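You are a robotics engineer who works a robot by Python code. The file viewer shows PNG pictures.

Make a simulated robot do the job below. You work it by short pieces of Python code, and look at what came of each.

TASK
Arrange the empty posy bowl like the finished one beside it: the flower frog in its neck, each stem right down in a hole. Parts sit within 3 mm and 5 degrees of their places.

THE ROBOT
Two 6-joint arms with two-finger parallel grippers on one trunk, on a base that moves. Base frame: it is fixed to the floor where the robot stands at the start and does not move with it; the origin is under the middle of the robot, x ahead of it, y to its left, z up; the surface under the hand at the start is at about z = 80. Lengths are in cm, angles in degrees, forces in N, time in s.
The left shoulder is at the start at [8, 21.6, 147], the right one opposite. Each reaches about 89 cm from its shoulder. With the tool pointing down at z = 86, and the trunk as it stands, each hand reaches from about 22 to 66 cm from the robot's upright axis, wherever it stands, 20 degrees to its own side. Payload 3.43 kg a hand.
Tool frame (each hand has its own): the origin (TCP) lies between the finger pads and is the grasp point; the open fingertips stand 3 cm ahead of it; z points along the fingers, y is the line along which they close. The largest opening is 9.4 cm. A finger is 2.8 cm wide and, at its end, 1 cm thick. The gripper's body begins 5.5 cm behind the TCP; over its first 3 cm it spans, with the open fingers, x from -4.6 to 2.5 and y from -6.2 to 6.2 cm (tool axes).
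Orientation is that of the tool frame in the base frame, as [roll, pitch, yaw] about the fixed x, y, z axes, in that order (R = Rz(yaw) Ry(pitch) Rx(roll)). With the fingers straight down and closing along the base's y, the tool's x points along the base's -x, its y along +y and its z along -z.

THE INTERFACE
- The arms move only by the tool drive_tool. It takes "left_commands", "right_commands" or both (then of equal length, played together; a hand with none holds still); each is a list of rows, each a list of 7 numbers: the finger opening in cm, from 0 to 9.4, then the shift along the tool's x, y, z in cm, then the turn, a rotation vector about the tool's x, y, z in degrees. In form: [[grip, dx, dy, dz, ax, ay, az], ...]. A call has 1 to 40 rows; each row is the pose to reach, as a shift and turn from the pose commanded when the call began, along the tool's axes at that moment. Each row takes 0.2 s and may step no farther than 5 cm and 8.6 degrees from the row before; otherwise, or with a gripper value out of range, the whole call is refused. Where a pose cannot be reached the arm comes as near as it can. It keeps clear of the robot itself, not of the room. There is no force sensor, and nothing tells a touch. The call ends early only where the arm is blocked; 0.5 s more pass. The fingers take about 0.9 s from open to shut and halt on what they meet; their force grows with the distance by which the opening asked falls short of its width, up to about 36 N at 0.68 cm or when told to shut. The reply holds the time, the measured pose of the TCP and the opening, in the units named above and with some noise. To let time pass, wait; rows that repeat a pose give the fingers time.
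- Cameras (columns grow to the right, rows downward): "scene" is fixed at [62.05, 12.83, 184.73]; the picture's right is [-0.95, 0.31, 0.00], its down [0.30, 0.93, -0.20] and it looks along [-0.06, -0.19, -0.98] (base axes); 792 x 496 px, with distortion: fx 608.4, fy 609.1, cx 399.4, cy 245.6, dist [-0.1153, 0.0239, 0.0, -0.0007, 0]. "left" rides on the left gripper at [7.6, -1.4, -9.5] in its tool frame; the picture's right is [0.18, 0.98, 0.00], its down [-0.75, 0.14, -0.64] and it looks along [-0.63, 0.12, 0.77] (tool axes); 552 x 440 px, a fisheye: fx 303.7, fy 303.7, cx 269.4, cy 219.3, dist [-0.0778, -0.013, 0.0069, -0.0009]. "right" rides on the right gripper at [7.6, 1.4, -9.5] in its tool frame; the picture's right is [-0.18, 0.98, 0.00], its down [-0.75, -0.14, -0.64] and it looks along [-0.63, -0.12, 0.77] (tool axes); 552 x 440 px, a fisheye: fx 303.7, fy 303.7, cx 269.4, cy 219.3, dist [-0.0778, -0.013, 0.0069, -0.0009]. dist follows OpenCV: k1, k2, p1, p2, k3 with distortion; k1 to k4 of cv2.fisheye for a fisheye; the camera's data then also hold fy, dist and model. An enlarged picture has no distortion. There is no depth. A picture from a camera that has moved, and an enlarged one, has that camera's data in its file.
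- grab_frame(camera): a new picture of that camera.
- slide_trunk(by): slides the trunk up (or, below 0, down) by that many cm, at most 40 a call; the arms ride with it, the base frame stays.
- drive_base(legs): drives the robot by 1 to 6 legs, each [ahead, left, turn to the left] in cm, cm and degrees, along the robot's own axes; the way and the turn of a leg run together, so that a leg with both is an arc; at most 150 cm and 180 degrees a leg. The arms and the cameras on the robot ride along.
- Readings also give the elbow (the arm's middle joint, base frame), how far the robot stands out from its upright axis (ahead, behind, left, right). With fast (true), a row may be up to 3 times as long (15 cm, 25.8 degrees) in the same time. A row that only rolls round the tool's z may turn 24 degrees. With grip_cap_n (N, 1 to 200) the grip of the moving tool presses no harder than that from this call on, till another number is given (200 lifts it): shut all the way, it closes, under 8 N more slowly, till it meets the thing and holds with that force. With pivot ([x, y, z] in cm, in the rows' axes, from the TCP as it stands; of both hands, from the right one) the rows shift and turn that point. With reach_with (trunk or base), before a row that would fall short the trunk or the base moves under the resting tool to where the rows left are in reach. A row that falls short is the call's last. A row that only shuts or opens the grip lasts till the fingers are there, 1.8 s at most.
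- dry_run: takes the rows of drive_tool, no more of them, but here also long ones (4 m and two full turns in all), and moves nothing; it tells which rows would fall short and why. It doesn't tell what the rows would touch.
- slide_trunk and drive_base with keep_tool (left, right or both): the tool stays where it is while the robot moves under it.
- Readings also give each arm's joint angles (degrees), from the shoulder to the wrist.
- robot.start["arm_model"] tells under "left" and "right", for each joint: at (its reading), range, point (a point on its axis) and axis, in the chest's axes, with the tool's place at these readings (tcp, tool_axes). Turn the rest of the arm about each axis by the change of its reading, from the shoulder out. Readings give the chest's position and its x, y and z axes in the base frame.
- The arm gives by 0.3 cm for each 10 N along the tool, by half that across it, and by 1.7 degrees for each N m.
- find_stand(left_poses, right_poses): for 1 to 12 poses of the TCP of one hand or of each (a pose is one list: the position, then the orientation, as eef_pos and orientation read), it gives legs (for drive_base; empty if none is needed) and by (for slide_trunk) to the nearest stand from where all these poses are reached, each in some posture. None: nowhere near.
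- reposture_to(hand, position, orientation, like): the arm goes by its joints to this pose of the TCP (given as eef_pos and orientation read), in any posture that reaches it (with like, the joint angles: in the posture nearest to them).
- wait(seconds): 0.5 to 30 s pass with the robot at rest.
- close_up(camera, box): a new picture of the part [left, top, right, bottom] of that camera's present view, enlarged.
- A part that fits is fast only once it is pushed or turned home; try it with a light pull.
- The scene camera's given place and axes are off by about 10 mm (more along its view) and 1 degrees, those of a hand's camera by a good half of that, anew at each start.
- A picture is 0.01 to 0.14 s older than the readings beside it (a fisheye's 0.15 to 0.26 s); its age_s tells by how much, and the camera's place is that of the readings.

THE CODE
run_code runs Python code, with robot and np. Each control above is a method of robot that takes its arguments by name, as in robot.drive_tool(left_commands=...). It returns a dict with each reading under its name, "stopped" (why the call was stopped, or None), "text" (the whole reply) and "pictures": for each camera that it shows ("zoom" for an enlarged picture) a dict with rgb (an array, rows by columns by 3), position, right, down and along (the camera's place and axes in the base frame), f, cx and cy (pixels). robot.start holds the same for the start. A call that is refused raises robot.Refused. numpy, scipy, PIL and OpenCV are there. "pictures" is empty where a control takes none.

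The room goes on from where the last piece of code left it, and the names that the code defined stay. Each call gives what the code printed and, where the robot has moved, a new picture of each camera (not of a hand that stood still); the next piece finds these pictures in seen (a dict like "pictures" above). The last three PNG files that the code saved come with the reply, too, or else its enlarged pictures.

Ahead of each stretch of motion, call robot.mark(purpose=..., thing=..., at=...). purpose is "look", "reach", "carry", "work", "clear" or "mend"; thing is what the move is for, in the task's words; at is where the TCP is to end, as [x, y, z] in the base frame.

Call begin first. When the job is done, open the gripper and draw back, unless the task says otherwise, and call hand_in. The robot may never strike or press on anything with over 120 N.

Request:
begin()

```text
The code runs in /workdir/runs/start0.
time: 0.0
left_eef_pos: [43.3, 15.95, 100.04]
left_orientation: [-180.0, 0.1, 180.0]
left_opening: 9.42
left_joint angles: [-9.1, 2.4, 0.0, 111.7, 0.0, -114.1, 9.1]
left_elbow: [13.14, 20.83, 110.95]
right_eef_pos: [49.72, -25.93, 99.97]
right_orientation: [-179.9, 0.0, -179.9]
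right_opening: 9.39
right_joint angles: [5.7, 12.0, 0.0, 99.5, 0.0, -111.5, -5.7]
right_elbow: [19.25, -22.88, 112.41]
trunk travel left (down, up): [-80.1, 3.9]
robot x, y, heading: [-0.04, -0.22, 0.2]
stands out: [54.5, 33.2, 30.4, 32.0]
chest position: [0.07, -0.05, 147.01]
chest axes: [[1.0, 0.0, -0.0002], [0.0, 1.0, 0.0], [0.0002, 0.0, 1.0]]
at 0 s; pictures: scene, right, left
```

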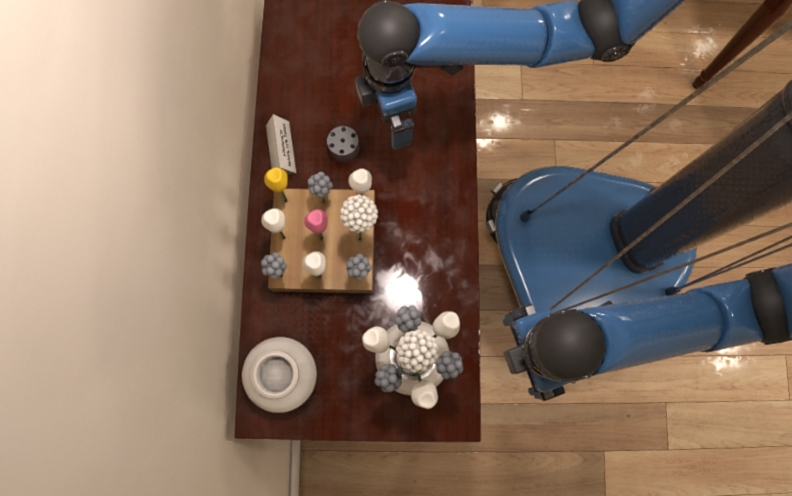

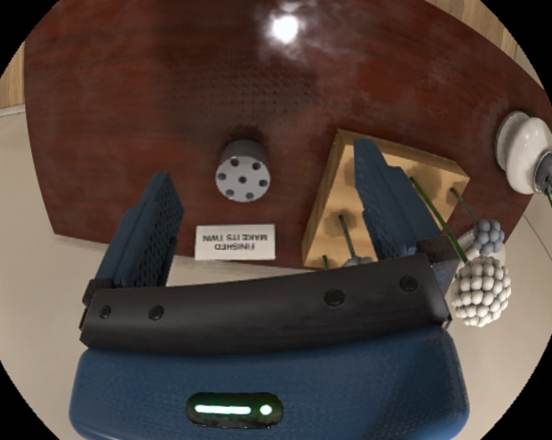

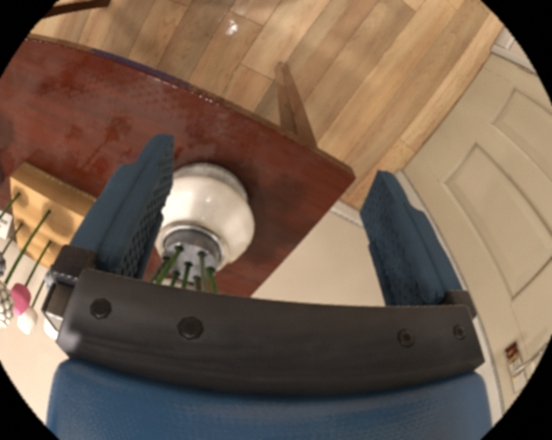

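```python
import os, cv2, json
from PIL import Image
print(os.getcwd(), os.listdir('.'))
print(robot.start.keys())
for k,v in robot.start['pictures'].items():
    print(k, {a:b for a,b in v.items() if a!='rgb'})
print(robot.start['arm_model'])
print(robot.start['text'])
def zoom(cam, box, name):
    r=robot.close_up(camera=cam, box=box)
    p=r['pictures']['zoom']
    Image.fromarray(p['rgb']).save(name+'.png')
    return p
Z={}
Z['fin']=zoom('scene',[350,290,480,420],'fin')
Z['rack']=zoom('scene',[245,155,395,305],'rack')
Z['bowl']=zoom('scene',[225,320,335,430],'bowl')
for k,v in Z.items():
    print(k, v['rgb'].shape, {a:b for a,b in v.items() if a!='rgb'})
```

```text
/workdir/runs/start0 ['now.json', '.link', '.new', '.mark', '.shown', 'printed.txt', 'pics']
dict_keys(['stopped', 'text', 'time', 'left_eef_pos', 'left_orientation', 'left_opening', 'left_joint angles', 'left_elbow', 'right_eef_pos', 'right_orientation', 'right_opening', 'right_joint angles', 'right_elbow', 'trunk travel left (down, up)', 'robot x, y, heading', 'stands out', 'chest position', 'chest axes', 'pictures', 'arm_model'])
scene {'position': array([ 62.05,  12.83, 184.73]), 'right': array([-0.951 ,  0.3091,  0.    ]), 'down': array([ 0.3026,  0.931 , -0.2041]), 'along': array([-0.0631, -0.1941, -0.9789]), 'f': 608.4, 'cx': 399.4, 'cy': 245.6, 'fy': 609.1, 'dist': array([-0.1153,  0.0239,  0.    , -0.0007,  0.    ]), 'model': 'radial', 'age_s': 0.042}
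right {'position': array([ 42.34, -24.37, 109.45]), 'right': array([0.1838, 0.983 , 0.001 ]), 'down': array([ 0.7528, -0.1414,  0.6428]), 'along': array([ 0.6321, -0.1173, -0.766 ]), 'f': 303.7, 'cx': 269.4, 'cy': 219.3, 'fy': 303.7, 'dist': array([-0.0778, -0.013 ,  0.0069, -0.0009]), 'model': 'fisheye', 'age_s': 0.184}
left {'position': array([ 35.67,  14.48, 109.42]), 'right': array([-1.843e-01,  9.829e-01,  6.000e-04]), 'down': array([0.7528, 0.1408, 0.643 ]), 'along': array([ 0.6319,  0.119 , -0.7659]), 'f': 303.7, 'cx': 269.4, 'cy': 219.3, 'fy': 303.7, 'dist': array([-0.0778, -0.013 ,  0.0069, -0.0009]), 'model': 'fisheye', 'age_s': 0.176}
{'left': {'at': [-9.12, 2.37, 0.0, 111.75, 0.0, -114.11, 9.12], 'range': [[-107.0, 107.0], [-66.0, 124.0], [0.0, 0.0], [2.0, 147.0], [-164.0, 164.0], [-115.0, 115.0], [-172.0, 172.0]], 'point': [[7.97, 21.57, 10.21], [7.97, 21.57, 0.02], [8.42, 21.49, -10.84], [13.11, 20.74, -36.04], [23.76, 19.03, -35.26], [43.22, 15.91, -26.43], [43.22, 15.91, -33.43]], 'axis': [[-0.0002, 0.0, 1.0], [-0.1585, -0.9874, 0.0], [0.0, 0.0, 0.0], [-0.1585, -0.9874, 0.0], [-0.9011, 0.1446, -0.4088], [-0.1585, -0.9874, -0.0001], [-0.0002, 0.0, 1.0]], 'slides': [False, False, False, False, False, False, False], 'tcp': [43.22, 15.91, -46.93], 'tool_axes': [[-1.0, 0.0, -0.0002], [0.0, 1.0, 0.0], [0.0002, 0.0, -1.0]]}, 'right': {'at': [5.74, 12.02, 0.0, 99.51, 0.0, -111.54, -5.74], 'range': [[-107.0, 107.0], [-66.0, 124.0], [0.0, 0.0], [2.0, 147.0], [-164.0, 164.0], [-115.0, 115.0], [-172.0, 172.0]], 'point': [[7.97, -21.56, 10.21], [7.97, -21.56, 0.02], [10.23, -21.79, -10.61], [19.09, -22.68, -34.65], [29.85, -23.76, -34.36], [49.83, -25.77, -26.43], [49.83, -25.77, -33.43]], 'axis': [[0.0002, 0.0, -1.0], [-0.1001, -0.995, 0.0], [0.0, 0.0, 0.0], [-0.1001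, -0.995, 0.0], [0.9255, -0.0931, 0.3673], [-0.1001, -0.995, 0.0], [0.0002, -0.0001, -1.0]], 'slides': [False, False, False, False, False, False, False], 'tcp': [49.83, -25.77, -46.93], 'tool_axes': [[-1.0, 0.0, -0.0002], [0.0, 1.0, -0.0001], [0.0002, -0.0001, -1.0]]}}
time: 0.0
left_eef_pos: [43.3, 15.95, 100.04]
left_orientation: [-180.0, 0.1, 180.0]
left_opening: 9.42
left_joint angles: [-9.1, 2.4, 0.0, 111.7, 0.0, -114.1, 9.1]
left_elbow: [13.14, 20.83, 110.95]
right_eef_pos: [49.72, -25.93, 99.97]
right_orientation: [-179.9, 0.0, -179.9]
right_opening: 9.39
right_joint angles: [5.7, 12.0, 0.0, 99.5, 0.0, -111.5, -5.7]
right_elbow: [19.25, -22.88, 112.41]
trunk travel left (down, up): [-80.1, 3.9]
robot x, y, heading: [-0.04, -0.22, 0.2]
stands out: [54.5, 33.2, 30.4, 32.0]
chest position: [0.07, -0.05, 147.01]
chest axes: [[1.0, 0.0, -0.0002], [0.0, 1.0, 0.0], [0.0002, 0.0, 1.0]]
fin (498, 792, 3) {'position': array([ 62.05,  12.83, 184.73]), 'right': array([-0.951 ,  0.3091,  0.    ]), 'down': array([ 0.3026,  0.931 , -0.2041]), 'along': array([-0.0631, -0.1941, -0.9789]), 'f': 2298.4, 'cx': 336.0, 'cy': -167.9, 'age_s': 0.042}
rack (498, 792, 3) {'position': array([ 62.05,  12.83, 184.73]), 'right': array([-0.951 ,  0.3091,  0.    ]), 'down': array([ 0.3026,  0.931 , -0.2041]), 'along': array([-0.0631, -0.1941, -0.9789]), 'f': 2004.8, 'cx': 660.0, 'cy': 300.9, 'age_s': 0.042}
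bowl (498, 792, 3) {'position': array([ 62.05,  12.83, 184.73]), 'right': array([-0.951 ,  0.3091,  0.    ]), 'down': array([ 0.3026,  0.931 , -0.2041]), 'along': array([-0.0631, -0.1941, -0.9789]), 'f': 2674.2, 'cx': 928.5, 'cy': -327.8, 'age_s': 0.042}
at 0 s; pictures: fin.png, rack.png, bowl.png
```

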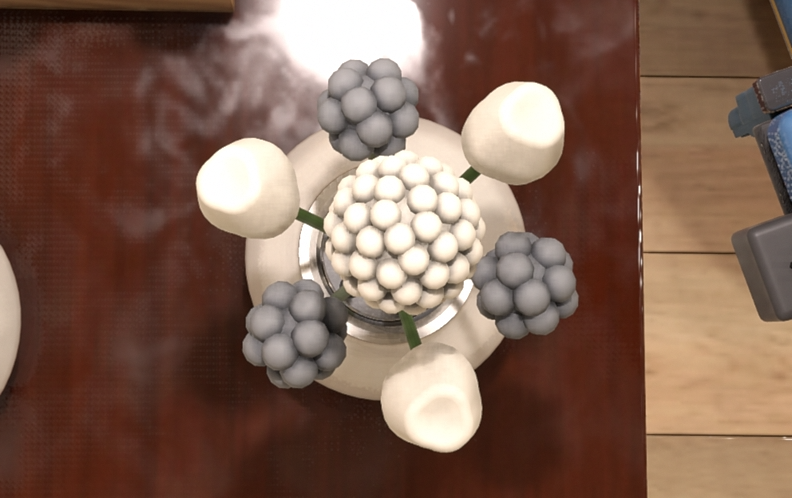

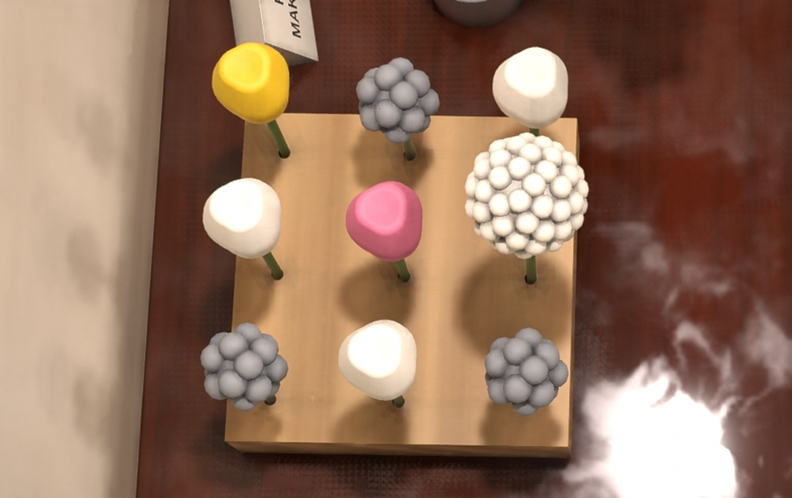

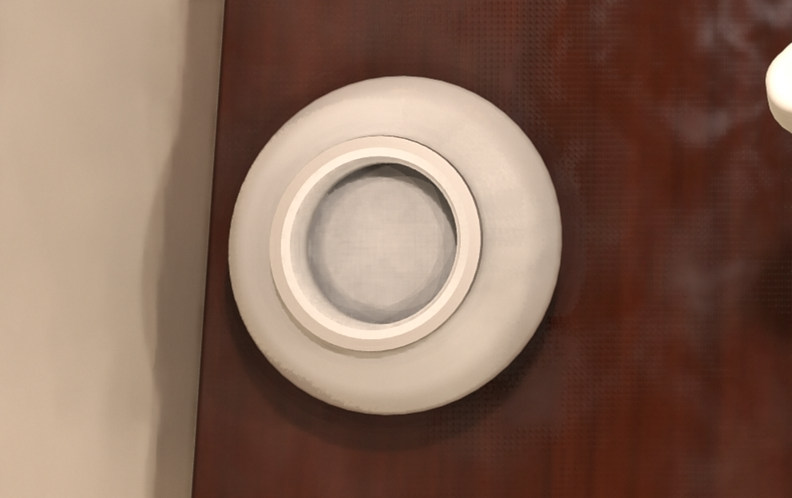

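```python
Z['frog']=zoom('scene',[255,105,385,185],'frog')
Z['frogR']=zoom('right',[195,120,295,220],'frogR')
Z['finL']=zoom('left',[130,150,290,310],'finL')
for k in ['frog','frogR','finL']:
    v=Z[k];print(k, v['rgb'].shape, {a:b for a,b in v.items() if a!='rgb'})
print(os.listdir('pics'))
```

```text
frog (498, 792, 3) {'position': array([ 62.05,  12.83, 184.73]), 'right': array([-0.951 ,  0.3091,  0.    ]), 'down': array([ 0.3026,  0.931 , -0.2041]), 'along': array([-0.0631, -0.1941, -0.9789]), 'f': 3656.3, 'cx': 878.3, 'cy': 858.3, 'age_s': 0.042}
frogR (552, 552, 3) {'position': array([ 42.34, -24.37, 109.45]), 'right': array([0.1838, 0.983 , 0.001 ]), 'down': array([ 0.7528, -0.1414,  0.6428]), 'along': array([ 0.6321, -0.1173, -0.766 ]), 'f': 1558.0, 'cx': 412.0, 'cy': 548.1, 'age_s': 0.184}
finL (552, 552, 3) {'position': array([ 35.67,  14.48, 109.42]), 'right': array([-1.843e-01,  9.829e-01,  6.000e-04]), 'down': array([0.7528, 0.1408, 0.643 ]), 'along': array([ 0.6319,  0.119 , -0.7659]), 'f': 918.6, 'cx': 485.9, 'cy': 236.2, 'age_s': 0.176}
['001_scene.png', '001_right.png', '007_zoom.json', '004_zoom.png', '000_scene.png', '003_zoom.json', '005_zoom.png', '000_left.json', '001_right.json', '000_left.png', '002_zoom.json', '000_scene.json', '007_zoom.png', '000_right.png', '001_left.png', '001_left.json', '006_zoom.json', '006_zoom.png', '004_zoom.json', '003_zoom.png', '002_zoom.png', '005_zoom.json', '001_scene.json', '000_right.json']
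at 0 s; pictures: frog.png, frogR.png, finL.png
```

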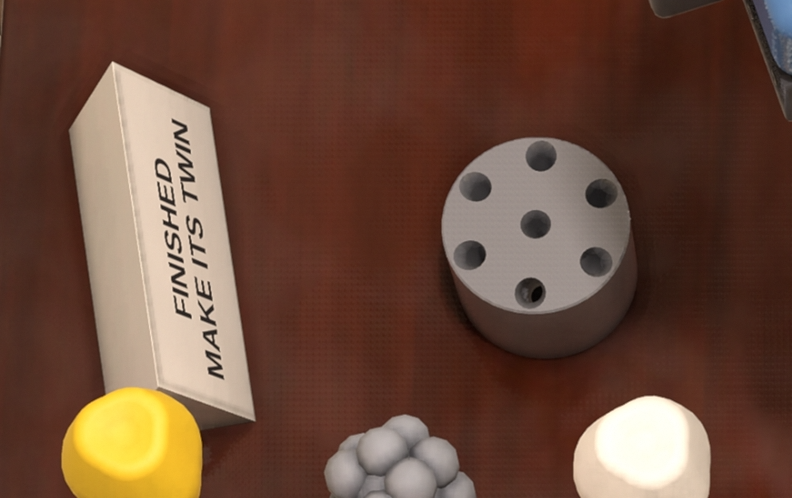

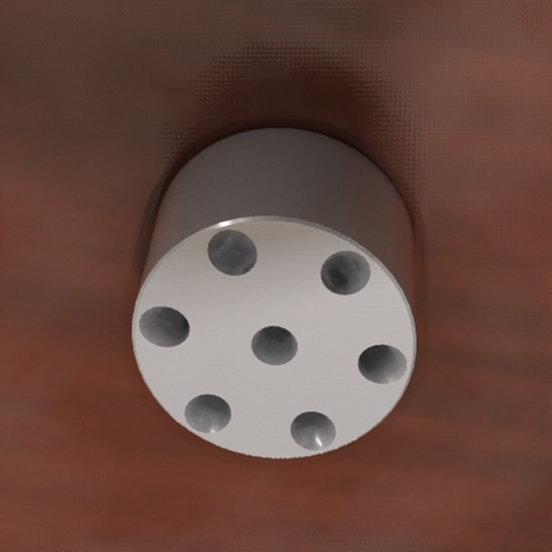

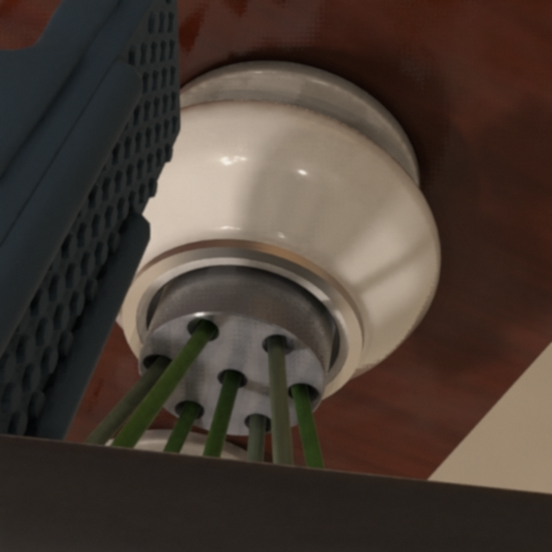

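```python
from scipy.spatial.transform import Rotation as Rot
from scipy.optimize import least_squares
np.set_printoptions(precision=2, suppress=True, linewidth=160)
def camR(p): return np.array([p['right'],p['down'],p['along']],float).T
def ray(p,uv):
    uv=np.array(uv,float).reshape(-1,1,2)
    K=np.array([[p['f'],0,p['cx']],[0,p.get('fy',p['f']),p['cy']],[0,0,1.]])
    m=p.get('model')
    if m=='fisheye': n=cv2.fisheye.undistortPoints(uv,K,np.array(p['dist'],float))
    elif m=='radial': n=cv2.undistortPointsIter(uv,K,np.array(p['dist'],float),None,None,(3,100,1e-10))
    else: n=(uv-[p['cx'],p['cy']])/p['f']
    n=n.reshape(-1,2); d=np.c_[n,np.ones(len(n))]@camR(p).T
    d/=np.linalg.norm(d,axis=1)[:,None]
    return d[0] if len(d)==1 else d
def proj(p,X):
    X=np.array(X,float).reshape(-1,3); c=(X-p['position'])@camR(p)
    m=p.get('model'); fy=p.get('fy',p['f'])
    if m=='fisheye':
        r=np.hypot(c[:,0],c[:,1]); th=np.arctan2(r,c[:,2]); k=p['dist']
        td=th*(1+k[0]*th**2+k[1]*th**4+k[2]*th**6+k[3]*th**8)
        n=c[:,:2]*(td/np.maximum(r,1e-9))[:,None]
    else:
        n=c[:,:2]/c[:,2:3]
        if m=='radial':
            k1,k2,p1,p2,k3=p['dist']; x,y=n.T; r2=x*x+y*y; s=1+k1*r2+k2*r2**2+k3*r2**3
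            n=np.c_[x*s+2*p1*x*y+p2*(r2+2*x*x), y*s+p1*(r2+2*y*y)+2*p2*x*y]
    o=n*[p['f'],fy]+[p['cx'],p['cy']]
    return o[0] if len(o)==1 else o
def atz(p,uv,z):
    d=np.atleast_2d(ray(p,uv)); t=(z-p['position'][2])/d[:,2]
    o=p['position']+d*t[:,None]
    return o[0] if len(o)==1 else o
def tri(obs):
    A=np.zeros((3,3));b=np.zeros(3)
    for p,uv in obs:
        d=ray(p,uv);M=np.eye(3)-np.outer(d,d);A+=M;b+=M@p['position']
    X=np.linalg.solve(A,b)
    return X,[round(float(np.linalg.norm(np.cross(X-p['position'],ray(p,uv)))),2) for p,uv in obs]
S0=robot.start['pictures']['scene'];R0=robot.start['pictures']['right'];L0=robot.start['pictures']['left']
print('frog centre',tri([(Z['frog'],(535.5,224)),(Z['frogR'],(274,345))]))
# scene holes: right= -x ; down=+y
hs=[(541,156),(601,192),(596,261),(530,293),(470,255),(475,186)]
hr=[(164,327),(232,252),(345,272),(382,364),(313,431),(208,414)]
for a,b in zip(hs,hr): print(tri([(Z['frog'],a),(Z['frogR'],b)]))
print('table corners scene', atz(S0,[(480,441),(235,438),(474,60),(262,10)],80))
print('table corner', tri([(S0,(480,441)),(L0,(355,177))]))
print('rack corners', atz(Z['rack'],[(245,113),(578,118),(571,448),(225,441)],84))
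print('rack corner', tri([(Z['rack'],(578,118)),(R0,(338,129))]), tri([(Z['rack'],(571,448)),(R0,(469,178))]))
print('bowl', atz(Z['bowl'],(376,243),88), atz(Z['bowl'],(395,245),84))
print('fin', atz(Z['fin'],(385,258),85), atz(Z['finL'],(232,378),90))
Z['rackR']=zoom('right',[290,110,530,350],'rackR')
Z['rackL']=zoom('left',[0,150,130,350],'rackL')
Z['finR']=zoom('right',[452,90,552,230],'finR')
```

```text
frog centre (array([ 59.3 , -30.  ,  81.15]), [0.58, 0.58])
(array([ 58.47, -32.11,  81.11]), [0.63, 0.63])
(array([ 57.11, -30.4 ,  80.94]), [0.53, 0.53])
(array([ 57.93, -28.25,  81.03]), [0.5, 0.5])
(array([ 60.12, -27.87,  81.25]), [0.55, 0.55])
(array([ 61.46, -29.6 ,  81.39]), [0.61, 0.61])
(array([ 60.65, -31.72,  81.34]), [0.64, 0.64])
table corners scene [[ 52.78  27.9   80.  ]
 [ 91.76  14.9   80.  ]
 [ 30.64 -37.83  80.  ]
 [ 66.34 -61.1   80.  ]]
table corner (array([52.58, 28.26, 78.51]), [0.17, 0.17])
rack corners [[ 73.11 -23.41  84.  ]
 [ 56.62 -17.77  84.  ]
 [ 62.18  -1.31  84.  ]
 [ 78.72  -7.06  84.  ]]
rack corner (array([ 56.27, -19.27,  78.81]), [0.09, 0.09]) (array([62.48, -1.8 , 82.15]), [0.37, 0.37])
bowl [80.78  7.23 88.  ] [80.91  7.28 84.  ]
fin [59.37 11.36 85.  ] [58.94 10.67 90.  ]
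at 0 s; pictures: rackR.png, rackL.png, finR.png
```

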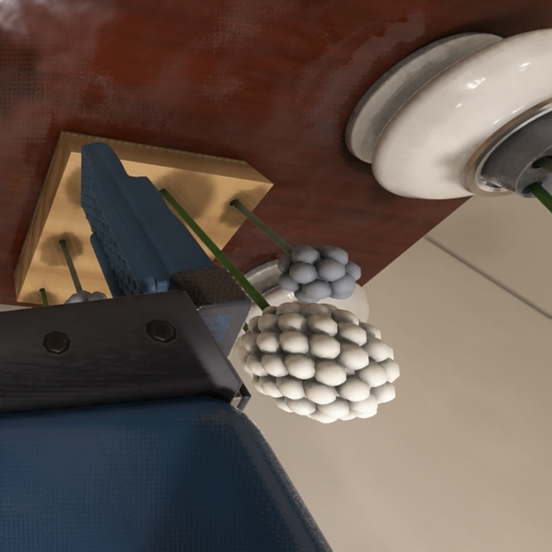

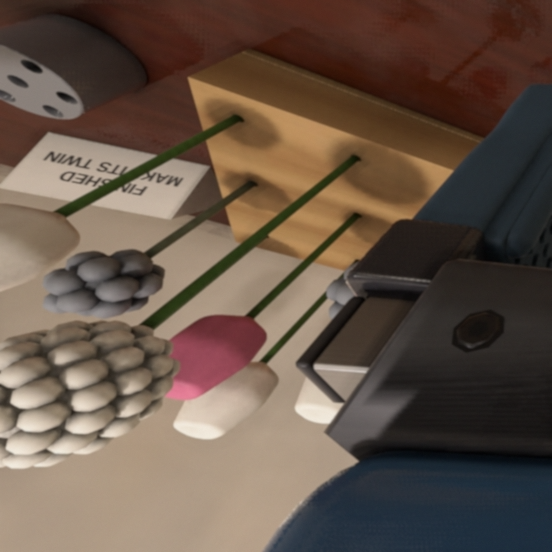

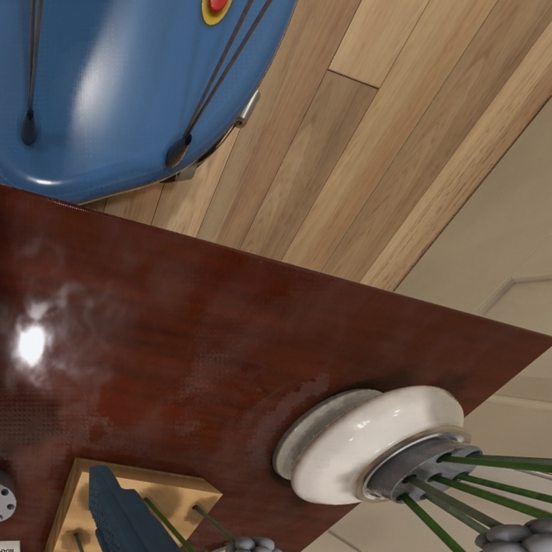

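```python
Z['frogL']=zoom('left',[5,140,85,220],'a1')
Z['rackL2']=zoom('left',[0,150,100,290],'a2')
Z['signR']=zoom('right',[185,190,385,290],'a3')
```

```text
at 0 s; pictures: a1.png, a2.png, a3.png
```

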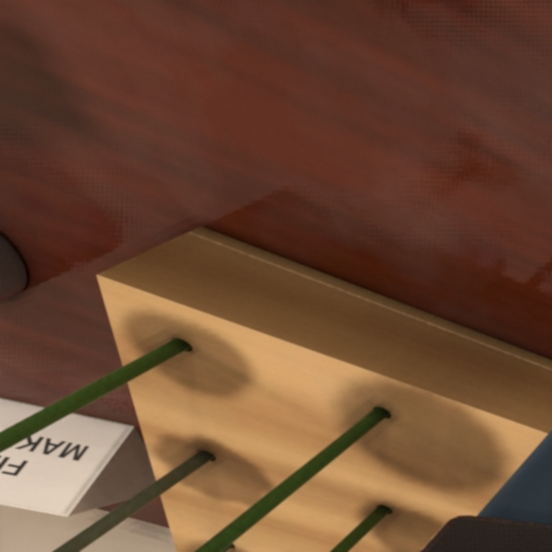

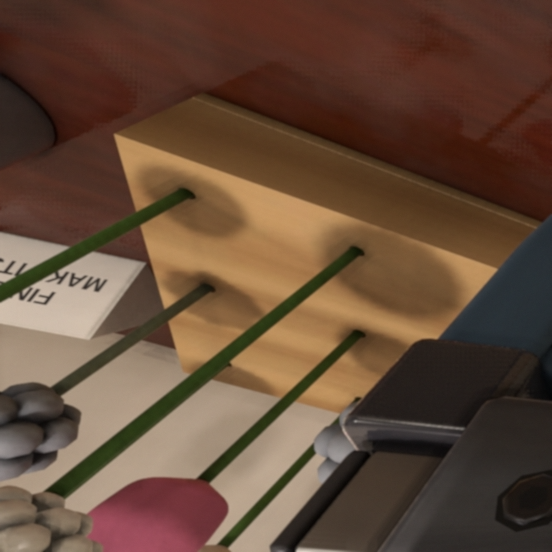

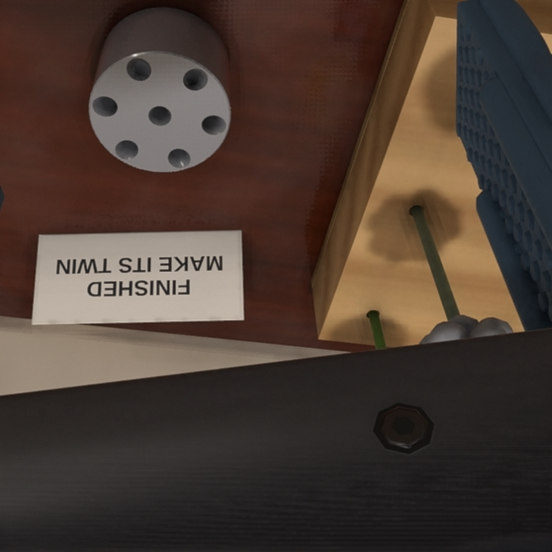

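```python
Z['finR2']=zoom('right',[495,120,552,215],'a1')
Z['rackR2']=zoom('right',[400,150,520,270],'a2')
Z['finL2']=zoom('left',[160,220,230,295],'a3')
```

```text
at 0 s; pictures: a1.png, a2.png, a3.png
```

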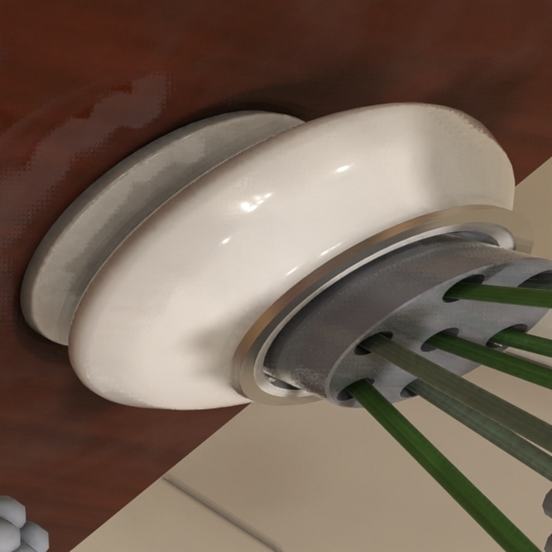

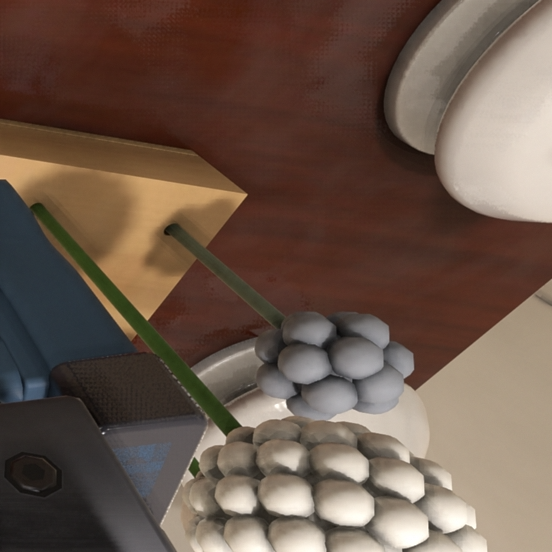

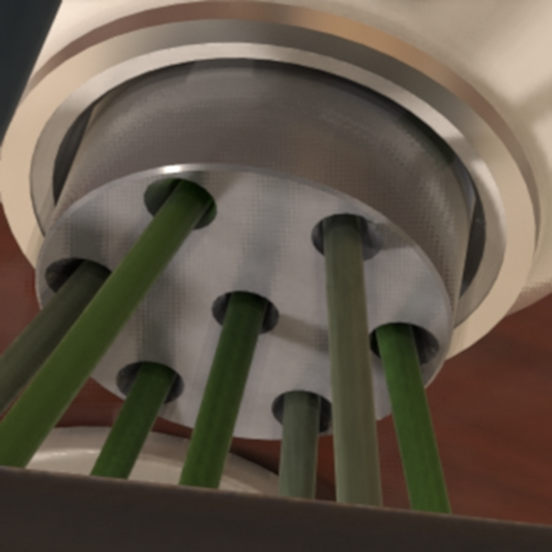

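```python
# camera corrections: rotation (deg) and shift (cm) in camera axes
COR={'scene':np.zeros(6),'left':np.zeros(6),'right':np.zeros(6)}
def cor(p,c):
    q=dict(p); R=camR(p); U,_,Vt=np.linalg.svd(R); R=U@Vt
    R2=R@Rot.from_rotvec(np.radians(c[:3])).as_matrix()
    q['position']=np.array(p['position'])+R@c[3:]; q['right'],q['down'],q['along']=R2.T
    return q
OBS=[] # (cam, pic, name, uv, sigma px)
def add(cam,p,d,s=1.5):
    for k,v in d.items(): OBS.append((cam,p,k,np.array(v,float),s))
add('scene',Z['rack'],{'Rnr':(578,118),'Rfr':(245,113),'Rnl':(571,448),'Rfl':(225,441),'Bnl':(570,458),'Bfl':(241,453),
  'h_fr':(284,154),'h_mr':(410,156),'h_fc':(278,276),'h_mc':(405,278),'h_nc':(531,280),'h_fl':(271,400),'h_ml':(399,402)})
add('left',Z['frogL'],{'Rnr':(97,275),'Bnr':(198,229),'h_nr':(181,345),'h_nc':(381,412),'h_mr':(205,456),'h_mc':(384,510)},2)
add('left',Z['rackL2'],{'Rfr':(180,372)},2)
add('left',Z['rackL'],{'s_rl':(173,218),'s_nl':(210,167),'s_nr':(48,132)},2)
add('right',Z['signR'],{'Rnr':(435,16),'Rfr':(319,338),'Bfr':(311,280),'h_mr':(417,210),'h_fr':(373,314),'s_nl':(242,230),'s_rl':(244,320),'s_rr':(32,324),'s_nr':(39,234)})
add('right',Z['rackR2'],{'Rnl':(247,195),'Bnl':(193,151),'h_nl':(172,230),'h_nc':(37,208)},2)
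add('scene',Z['frog'],{'s_rr':(113,62),'s_nr':(210,107),'s_nl':(255,420),'s_rl':(158,388),'F_c':(535.5,224),
   'F_4':(541,156),'F_3':(601,192),'F_2':(596,261),'F_1':(530,293),'F_0':(470,255),'F_5':(475,186)})
add('right',Z['frogR'],{'F_c':(274,345),'F_4':(164,327),'F_3':(232,252),'F_2':(345,272),'F_1':(382,364),'F_0':(313,431),'F_5':(208,414)})
add('left',Z['finL2'],{'G_c':(245,312),'G_3':(180,203),'G_2':(345,237),'G_1':(404,343),'G_0':(302,412),'G_5':(150,383),'G_4':(79,277)},2.5)
add('right',Z['finR2'],{'G_c':(441,340),'G_4':(373,343),'G_3':(464,288),'G_1':(511,335),'G_5':(356,390)},3)
add('scene',S0,{'T':(480.5,441)},1); add('left',L0,{'T':(355,177)},1)
PAR=dict(zt=77.5,rx=67.5,ry=-12.5,ra=-18.6,rp=6.3,rw=8.8,rh=3.5,Fx=59.3,Fy=-30,Fh=4,Fa=9,Fr=2.2,Gx=59,Gy=11,Gz=87,Ga=10,Tx=52.6,Ty=28.2)
FREE={'s_rr':[70,-38,81],'s_nr':[66,-38,78],'s_nl':[69,-28,78],'s_rl':[72,-28,81]}
def rz(a): return Rot.from_euler('z',a,degrees=True).as_matrix()
def point(n,P,F):
    if n in F: return np.array(F[n])
    U={'n':-1,'m':0,'f':1};V={'r':-1,'c':0,'l':1}
    if n[0] in 'RB' and len(n)==3:
        return np.array([P['rx'],P['ry'],P['zt']+(P['rh'] if n[0]=='R' else 0)])+rz(P['ra'])@[U[n[1]]*P['rw'],V[n[2]]*P['rw'],0]
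    if n[:2]=='h_': return np.array([P['rx'],P['ry'],P['zt']+P['rh']])+rz(P['ra'])@[U[n[2]]*P['rp'],V[n[3]]*P['rp'],0]
    if n[:2] in('F_','G_','H_'):
        k=n[0]; c=np.array([P[k+'x'],P[k+'y'],P['zt']+P['Fh'] if k=='F' else P['Gz']])
        if n[2]=='c': return c
        return c+rz(P[k+'a']+60*int(n[2]))@[P['Fr'],0,0]
    if n=='T': return np.array([P['Tx'],P['Ty'],P['zt']])
    raise KeyError(n)
def BA(verbose=True):
    global PAR,FREE,COR
    pk=list(PAR);fk=list(FREE);ck=list(COR)
    def unpack(x):
        P=dict(zip(pk,x[:len(pk)]));i=len(pk)
        F={k:x[i+3*j:i+3*j+3] for j,k in enumerate(fk)};i+=3*len(fk)
        C={k:x[i+6*j:i+6*j+6] for j,k in enumerate(ck)}
        return P,F,C
    def res(x,detail=False):
        P,F,C=unpack(x);r=[];cache={};pc={}
        for cam,p,n,uv,s in OBS:
            if id(p) not in cache: cache[id(p)]=cor(p,C[cam])
            if n not in pc: pc[n]=point(n,P,F)
            r.append((proj(cache[id(p)],pc[n])-uv)/s)
        if detail: return r
        r=list(np.concatenate(r))
        r+=list(C['scene']/[.7,.7,.7,.8,.8,1.2])
        for k in('left','right'): r+=list(C[k]/[.4,.4,.4,.4,.4,.5])
        for k in('s_nr','s_nl'): r.append((F[k][2]-P['zt'])/0.1)
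        return np.array(r)
    x0=np.r_[[PAR[k] for k in pk],np.concatenate([FREE[k] for k in fk]),np.concatenate([COR[k] for k in ck])]
    s=least_squares(res,x0,loss='soft_l1',f_scale=2)
    PAR,FREE,COR=unpack(s.x)
    sd=np.sqrt(np.diag(np.linalg.pinv(s.jac.T@s.jac)))
    if verbose:
        print({k:(round(float(v),2),round(float(e),2)) for (k,v),e in zip(PAR.items(),sd)});print(FREE);print(COR)
        for o,r in zip(OBS,res(s.x,True)):
            if np.linalg.norm(r)>2: print('big',o[0],o[2],r*o[4])
        print('rms',np.sqrt(np.mean(s.fun**2)))
BA()
```

```text
{'zt': (79.78, 0.61), 'rx': (66.66, 0.52), 'ry': (-13.49, 0.34), 'ra': (-19.78, 0.3), 'rp': (6.6, 0.08), 'rw': (8.79, 0.11), 'rh': (4.12, 0.08), 'Fx': (57.84, 0.47), 'Fy': (-29.57, 0.44), 'Fh': (3.92, 0.11), 'Fa': (8.22, 0.4), 'Fr': (2.18, 0.03), 'Gx': (58.5, 0.46), 'Gy': (10.75, 0.35), 'Gz': (89.87, 0.52), 'Ga': (23.17, 0.5), 'Tx': (51.87, 0.46), 'Ty': (27.53, 0.5)}
{'s_rr': array([ 68.25, -38.43,  83.93]), 's_nr': array([ 66.07, -38.12,  79.76]), 's_nl': array([ 67.7 , -27.86,  79.77]), 's_rl': array([ 69.9 , -28.18,  83.84])}
{'scene': array([ 0.44,  0.46,  0.74, -0.06, -0.34, -1.07]), 'left': array([ 0.23,  0.2 ,  0.14, -0.21, -0.11,  0.83]), 'right': array([ 0.23,  0.49, -0.12,  0.19, -0.02, -0.67])}
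rms 0.4722233707675283
at 0 s; pictures: none, as the robot has not moved
```

```python
def C(cam,p): return cor(p,COR[cam])
zs=C('scene',Z['rack']);zl=C('left',Z['rackL']);zr=C('right',Z['rackR2']);zf=C('scene',Z['fin'])
heads={'fr':(251,82),'mr':(398,99),'nr':(531,87),'fc':(243,217),'mc':(385,220),'nc':(527,195),'fl':(244,366),'ml':(378,360),'nl':(526,371)}
for k,uv in heads.items():
    h=point('h_'+k,PAR,FREE); d=ray(zs,uv); o=zs['position']
    t=np.dot(h[:2]-o[:2],d[:2])/np.dot(d[:2],d[:2]); X=o+t*d
    print(k,h,'ray at vertical',X, 'at z95',atz(zs,uv,95))
print('mr',tri([(zs,heads['mr']),(zl,(104,283))]))
print('mc',tri([(zs,heads['mc']),(zl,(212,357))]))
print('fc',tri([(zs,heads['fc']),(zl,(226,400))]))
print('nr',tri([(zs,heads['nr']),(zl,(5,248))]))
print('nc',tri([(zs,heads['nc']),(zl,(62,394))]), tri([(zs,heads['nc']),(C('right',Z['rackR']),(320,362))]))
print('nl',tri([(zs,heads['nl']),(zr,(334,364))]))
print('head bases', [ (k,tri([(zl,uv),(dict(zl,position=point('h_'+k,PAR,FREE)+[0,0,50],right=np.array([1.,0,0]),down=np.array([0,-1.,0]),along=np.array([0,0,-1.]),cx=0,cy=0),(0,0))])) for k,uv in dict(nr=(60,213),mr=(148,254),nc=(148,326),mc=(250,316),fc=(265,361)).items()])
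G=np.array([PAR['Gx'],PAR['Gy'],PAR['Gz']])
for k,uv in dict(ball=(404,232),t1=(248,188),t2=(513,133),t3=(431,397),b1=(368,110),b2=(525,285),b3=(295,333)).items():
    X=atz(zf,uv,100)-G; print(k,X,np.hypot(*X[:2]),np.degrees(np.arctan2(X[1],X[0])))
# stem lean in finished
l2=C('left',Z['finL2']); r2=C('right',Z['finR2'])
for n,cam,uv in [('G_3',l2,(8,455)),('G_2',l2,(359,500)),('G_1',l2,(432,510)),('G_4',l2,(0,400)),('G_5',r2,(510,545)),('G_4',r2,(550,442)),('G_3',r2,(550,298))]:
    h=point(n,PAR,FREE); e=h-G; e/=np.linalg.norm(e); nn=np.cross(e,[0,0,1]); d=ray(cam,uv); t=np.dot(h-cam['position'],nn)/np.dot(d,nn); X=cam['position']+t*d-h
    print(n,X,np.degrees(np.arctan2(X@e,X[2])))
s0=C('scene',S0)
ra=PAR['ra'];Ut=rz(ra)[:,0];Vt=rz(ra)[:,1]
uv_=lambda X:np.atleast_2d(X)@np.c_[Ut,Vt,[0,0,1]]
print('table',uv_(atz(s0,[(480,441),(235,438),(474,70),(263,10)],PAR['zt'])))
print('baseboard',uv_(atz(s0,[(300,450),(299,490),(291,450),(290,490)],0)),uv_(atz(s0,[(291,450),(290,490)],10)))
print('base',atz(s0,[(490,215),(497,230),(520,180),(515,295),(528,215),(672,292)],28))
b=C('scene',Z['bowl'])
print('bowl rim',atz(b,(376,243),88),uv_(atz(b,(376,243),88)), 'G',uv_(G))
for nm,pp,z in [('rim out',[(270,243),(482,243)],88),('rim in',[(291,243),(463,243)],88),('bore',[(307,243),(457,243)],86),('body',[(229,245),(562,245)],84.5)]:
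    a=atz(b,pp,z);print(nm,np.linalg.norm(a[0]-a[1]),a.mean(0))
a=atz(C('scene',Z['frog']),[(442,224),(630,224)],83.7);print('frog dia',np.linalg.norm(a[0]-a[1]))
for nm,pp,z in [('ball',[(465,195),(589,195)],100),('berry',[(485,371),(568,371)],94),('tulip',[(339,360),(417,360)],96)]:
    a=atz(zs,pp,z);print(nm,np.linalg.norm(a[0]-a[1]))
```

```text
fr [ 70.63 -21.93  83.9 ] ray at vertical [ 70.21 -22.03  95.05] at z95 [ 70.22 -22.05  95.  ]
mr [ 64.42 -19.7   83.9 ] ray at vertical [ 63.91 -19.73  92.94] at z95 [ 63.87 -19.01  95.  ]
nr [ 58.21 -17.46  83.9 ] ray at vertical [ 57.74 -17.4   95.47] at z95 [ 57.72 -17.55  95.  ]
fc [ 72.87 -15.72  83.9 ] ray at vertical [ 72.45 -15.87  94.84] at z95 [ 72.43 -15.82  95.  ]
mc [ 66.66 -13.49  83.9 ] ray at vertical [ 66.2  -13.56  94.98] at z95 [ 66.2  -13.55  95.  ]
nc [ 60.44 -11.25  83.9 ] ray at vertical [ 59.68 -11.18 100.01] at z95 [ 59.54 -12.57  95.  ]
fl [75.1  -9.51 83.9 ] ray at vertical [74.77 -9.7  92.13] at z95 [74.38 -9.01 95.  ]
ml [68.89 -7.27 83.9 ] ray at vertical [68.5  -7.4  94.54] at z95 [68.47 -7.3  95.  ]
nl [62.68 -5.04 83.9 ] ray at vertical [62.18 -5.04 92.76] at z95 [62.18 -4.62 95.  ]
mr (array([ 63.93, -19.64,  93.12]), [0.03, 0.03])
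mc (array([ 66.23, -13.24,  95.78]), [0.11, 0.11])
fc (array([ 72.34, -15.57,  95.82]), [0.01, 0.01])
nr (array([ 57.81, -17.39,  95.29]), [0.1, 0.1])
nc (array([ 59.73, -11.  , 100.5 ]), [0.05, 0.05]) (array([ 59.62, -10.91, 100.64]), [0.12, 0.12])
nl (array([62.13, -4.91, 93.25]), [0.06, 0.06])
head bases [('nr', (array([ 58.08, -17.55,  92.99]), [0.16, 0.16])), ('mr', (array([ 64.34, -19.77,  90.76]), [0.11, 0.11])), ('nc', (array([ 60.37, -11.32,  97.14]), [0.1, 0.1])), ('mc', (array([ 66.61, -13.54,  92.96]), [0.07, 0.07])), ('fc', (array([ 72.84, -15.75,  92.95]), [0.04, 0.04]))]
ball [-0.36 -0.42 10.13] 0.5506432041898727 -130.6870441568593
t1 [ 4.57 -3.79 10.13] 5.941869668032454 -39.66411314008689
t2 [-5.39 -2.54 10.13] 5.956091339305683 -154.77594262463273
t3 [ 0.65  5.48 10.13] 5.514379085691706 83.19227517970955
b1 [-0.56 -5.08 10.13] 5.112609061328822 -96.30965842954129
b2 [-3.93  2.82 10.13] 4.83893645152818 144.30434905894984
b3 [ 4.6   1.73 10.13] 4.916143145422179 20.62799459921314
G_3 [-1.38 -0.59  5.17] 16.16152386059823
G_2 [-1.23  0.92  4.97] 17.229399694682154
G_1 [0.09 0.77 2.62] 16.554116614266256
G_4 [-0.05 -0.43  2.15] 11.455396446896167
G_5 [ 1.61 -1.21  6.17] 18.079323608868194
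G_4 [-0.23 -1.92  5.66] 18.84378482255343
G_3 [-0.47 -0.2   1.78] 16.085839883008443
table [[ 39.73  43.52  79.78]
 [ 81.28  43.88  79.78]
 [ 40.13 -24.85  79.78]
 [ 81.91 -37.52  79.78]]
baseboard [[82.13 54.96  0.  ]
 [81.99 66.45  0.  ]
 [84.8  55.04  0.  ]
 [84.64 66.53  0.  ]] [[83.15 53.85 10.  ]
 [83.   64.72 10.  ]]
base [[ 24.43 -19.5   28.  ]
 [ 24.11 -15.    28.  ]
 [ 13.06 -26.13  28.  ]
 [ 25.8    2.93  28.  ]
 [ 14.62 -16.19  28.  ]
 [-14.9   16.2   28.  ]]
bowl rim [80.19  6.23 88.  ] [[73.35 33.   88.  ]] G [[51.41 29.91 89.87]]
rim out 7.570349391987578 [80.19  6.23 88.  ]
rim in 6.142004922622433 [80.15  6.24 88.  ]
bore 5.465988347537583 [80.35  6.17 86.  ]
body 12.315522405514756 [80.17  6.3  84.5 ]
frog dia 5.577993130652763
ball 5.491888358080539
berry 3.858795430995038
tulip 3.5487681791944428
at 0 s; pictures: none, as the robot has not moved
```

```python
Z['handL']=zoom('scene',[490,290,630,410],'a1')
Z['handR']=zoom('scene',[340,0,480,160],'a2')
Z['wallS']=zoom('scene',[220,410,350,496],'a3')
```

```text
at 0 s; pictures: a1.png, a2.png, a3.png
```

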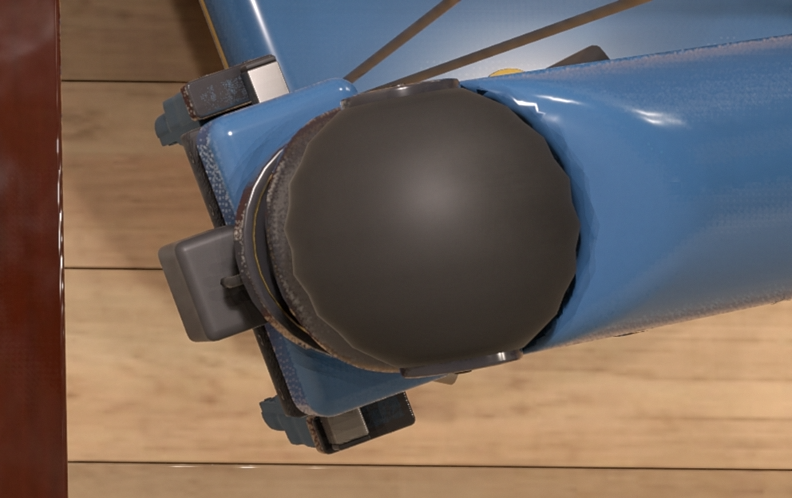

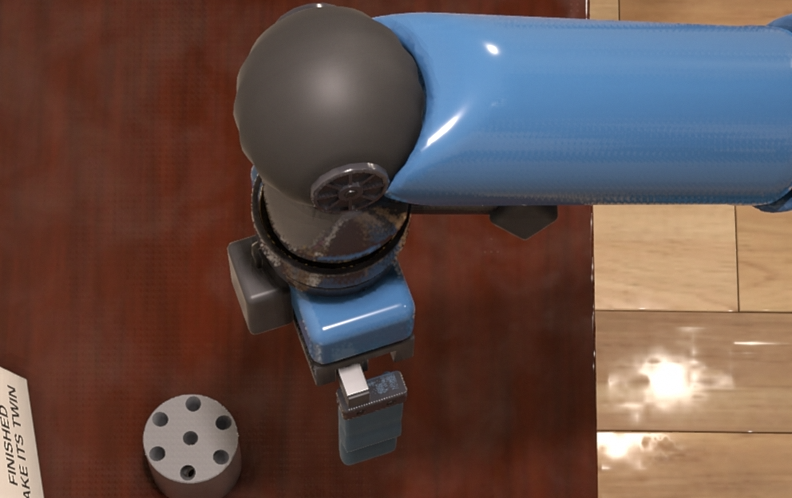

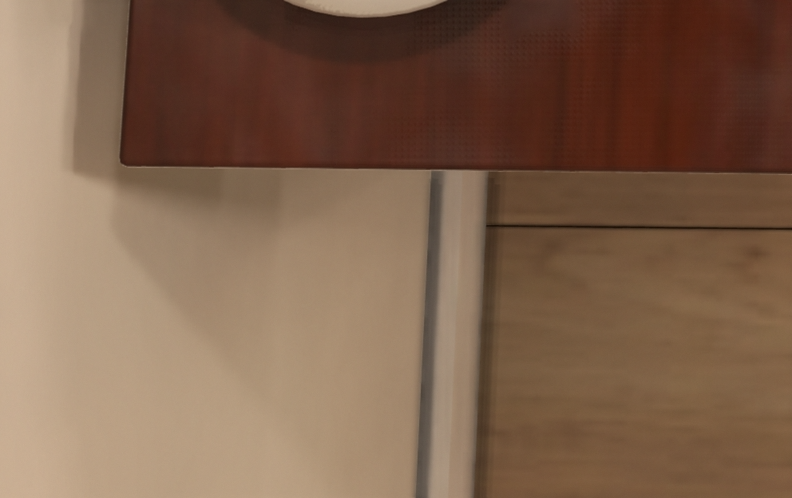

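```python
Z['wallL']=zoom('left',[290,150,390,250],'a1')
Z['wallR']=zoom('right',[0,60,100,260],'a2')
Z['base']=zoom('scene',[460,100,792,380],'a3')
```

```text
at 0 s; pictures: a1.png, a2.png, a3.png
```

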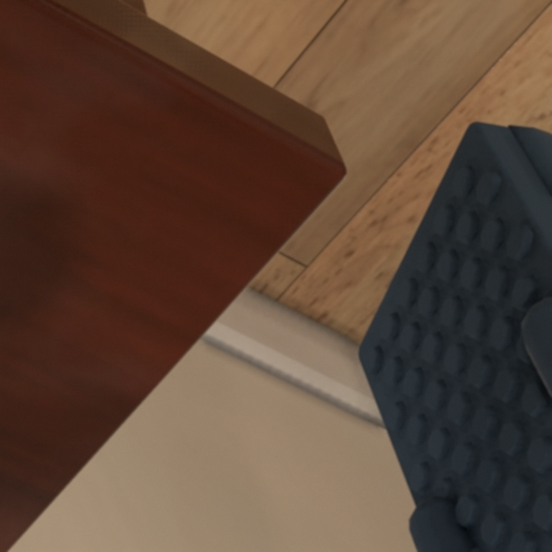

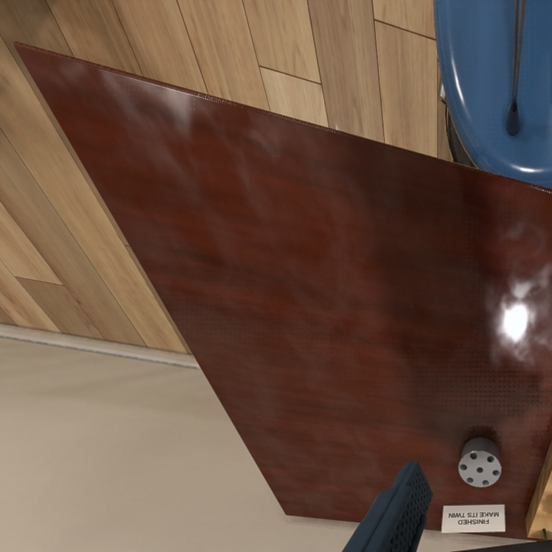

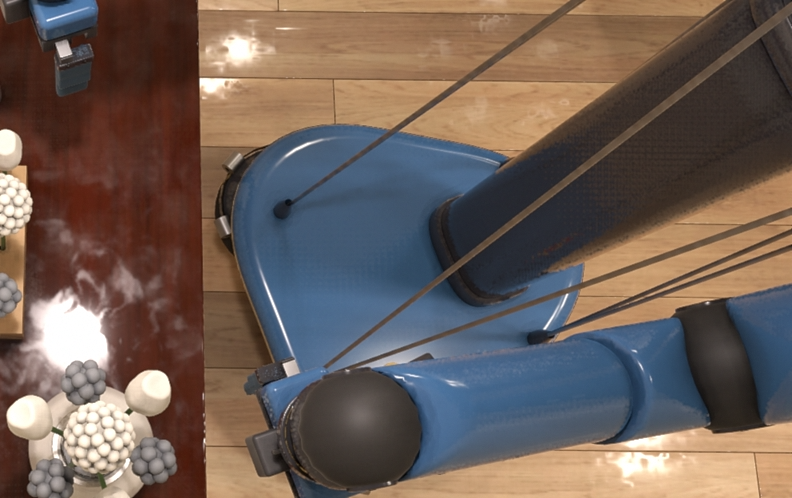

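```python
def poseof(r,h): return np.array(r[h+'_eef_pos'],float), Rot.from_euler('xyz',r[h+'_orientation'],degrees=True).as_matrix()
def intool(p,pose):
    t,R=pose;q=dict(p);q['position']=R.T@(p['position']-t)
    for k in('right','down','along'): q[k]=R.T@p[k]
    return q
pl=intool(C('scene',Z['handL']),poseof(robot.start,'left'));pr=intool(C('scene',Z['handR']),poseof(robot.start,'right'))
print('box top outer +y',tri([(pl,(206,338)),(pr,(246,296))]))
print('box bottom outer +y',tri([(pl,(190,340)),(pr,(251,333))]))
print('box top outer -y',tri([(pl,(173,247)),(pr,(229,244))]))
print('finger tip +y far corner',tri([(pl,(266,428)),(pr,(344,464))]))
print('blue top +y far corner',tri([(pl,(308,412)),(pr,(312,330))]))
print('cam housing',[atz(pr,uv,-11) for uv in[(557,225),(525,238),(492,222)]],[atz(pl,uv,-11) for uv in[(597,46),(610,58),(550,66)]])
print('wrist ball',atz(pl,[(288,230),(580,230)],-20.5), 'ring',atz(pr,[(252,220),(410,220)],-13))
print('forearm',atz(pl,[(780,38),(780,300)],-15))
w=C('scene',Z['wallS']);wl=C('left',Z['wallL']);wr=C('right',Z['wallR'])
print('floor line',uv_(atz(w,[(488,180),(476,490)],0)),uv_(atz(wl,[(250,288),(358,345)],0)),uv_(atz(wr,[(5,323),(185,353)],0)))
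for h in(6,8,10): print(h,uv_(atz(w,[(430,180),(415,490)],h))[:,0],uv_(atz(wl,[(203,340),(383,428)],h))[:,0],uv_(atz(wr,[(5,337),(197,369)],h))[:,0])
print('table far corner',uv_(atz(w,(120,165),PAR['zt'])),uv_(atz(wr,[(286,515),(14,42)],PAR['zt'])))
bs=C('scene',Z['base'])
for z in(20,28): print('base',atz(bs,[(232,240),(216,200),(272,360),(283,210),(330,125)],z), atz(wr,[(513,132),(520,200),(440,60)],z))
print('rod foot',tri([(bs,(283,210)),(wr,(513,128))]))
```

```text
box top outer +y (array([-4.71,  1.18, -9.2 ]), [0.03, 0.03])
box bottom outer +y (array([-4.64,  1.29, -5.63]), [0.11, 0.11])
box top outer -y (array([-4.6 , -1.71, -8.78]), [0.02, 0.02])
finger tip +y far corner (array([-1.52,  5.52,  3.48]), [0.08, 0.08])
blue top +y far corner (array([ -2.65,   4.14, -10.11]), [0.08, 0.08])
cam housing [array([  9.24,   3.26, -11.  ]), array([  7.68,   3.4 , -11.  ]), array([  6.55,   2.2 , -11.  ])] [array([  9.55,  -3.25, -11.  ]), array([  9.79,  -2.78, -11.  ]), array([  7.94,  -3.15, -11.  ])]
wrist ball [[ -3.73  -1.38 -20.5 ]
 [  3.59   1.11 -20.5 ]] ring [[ -3.76  -0.26 -13.  ]
 [  2.72   1.93 -13.  ]]
forearm [[ 13.19  -1.74 -15.  ]
 [ 10.12   5.14 -15.  ]]
floor line [[82.05 52.59  0.  ]
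 [81.88 68.22  0.  ]] [[ 81.53  93.8    0.  ]
 [ 81.62 106.61   0.  ]] [[  82.97 -188.49    0.  ]
 [  82.68 -129.45    0.  ]]
6 [84.17 84.1 ] [85.11 84.97] [85.93 86.03]
8 [83.83 83.76] [84.02 83.88] [85.19 85.29]
10 [83.5  83.43] [82.94 82.8 ] [84.46 84.55]
table far corner [[81.37 43.91 79.78]] [[ 81.77 -40.81  79.78]
 [ 40.04 -40.87  79.78]]
base [[ 22.91 -15.35  20.  ]
 [ 23.01 -22.67  20.  ]
 [ 23.86   5.47  20.  ]
 [ 12.98 -17.43  20.  ]
 [ -0.1  -28.84  20.  ]] [[ 13.98 -15.71  20.  ]
 [ 23.45 -15.37  20.  ]
 [  3.67 -28.6   20.  ]]
base [[ 24.8  -14.    28.  ]
 [ 24.9  -20.96  28.  ]
 [ 25.7    5.82  28.  ]
 [ 15.35 -15.98  28.  ]
 [  2.9  -26.84  28.  ]] [[ 16.46 -16.46  28.  ]
 [ 25.09 -16.14  28.  ]
 [  7.07 -28.2   28.  ]]
rod foot (array([ 15.17, -16.25,  26.3 ]), [0.31, 0.31])
at 0 s; pictures: none, as the robot has not moved
```

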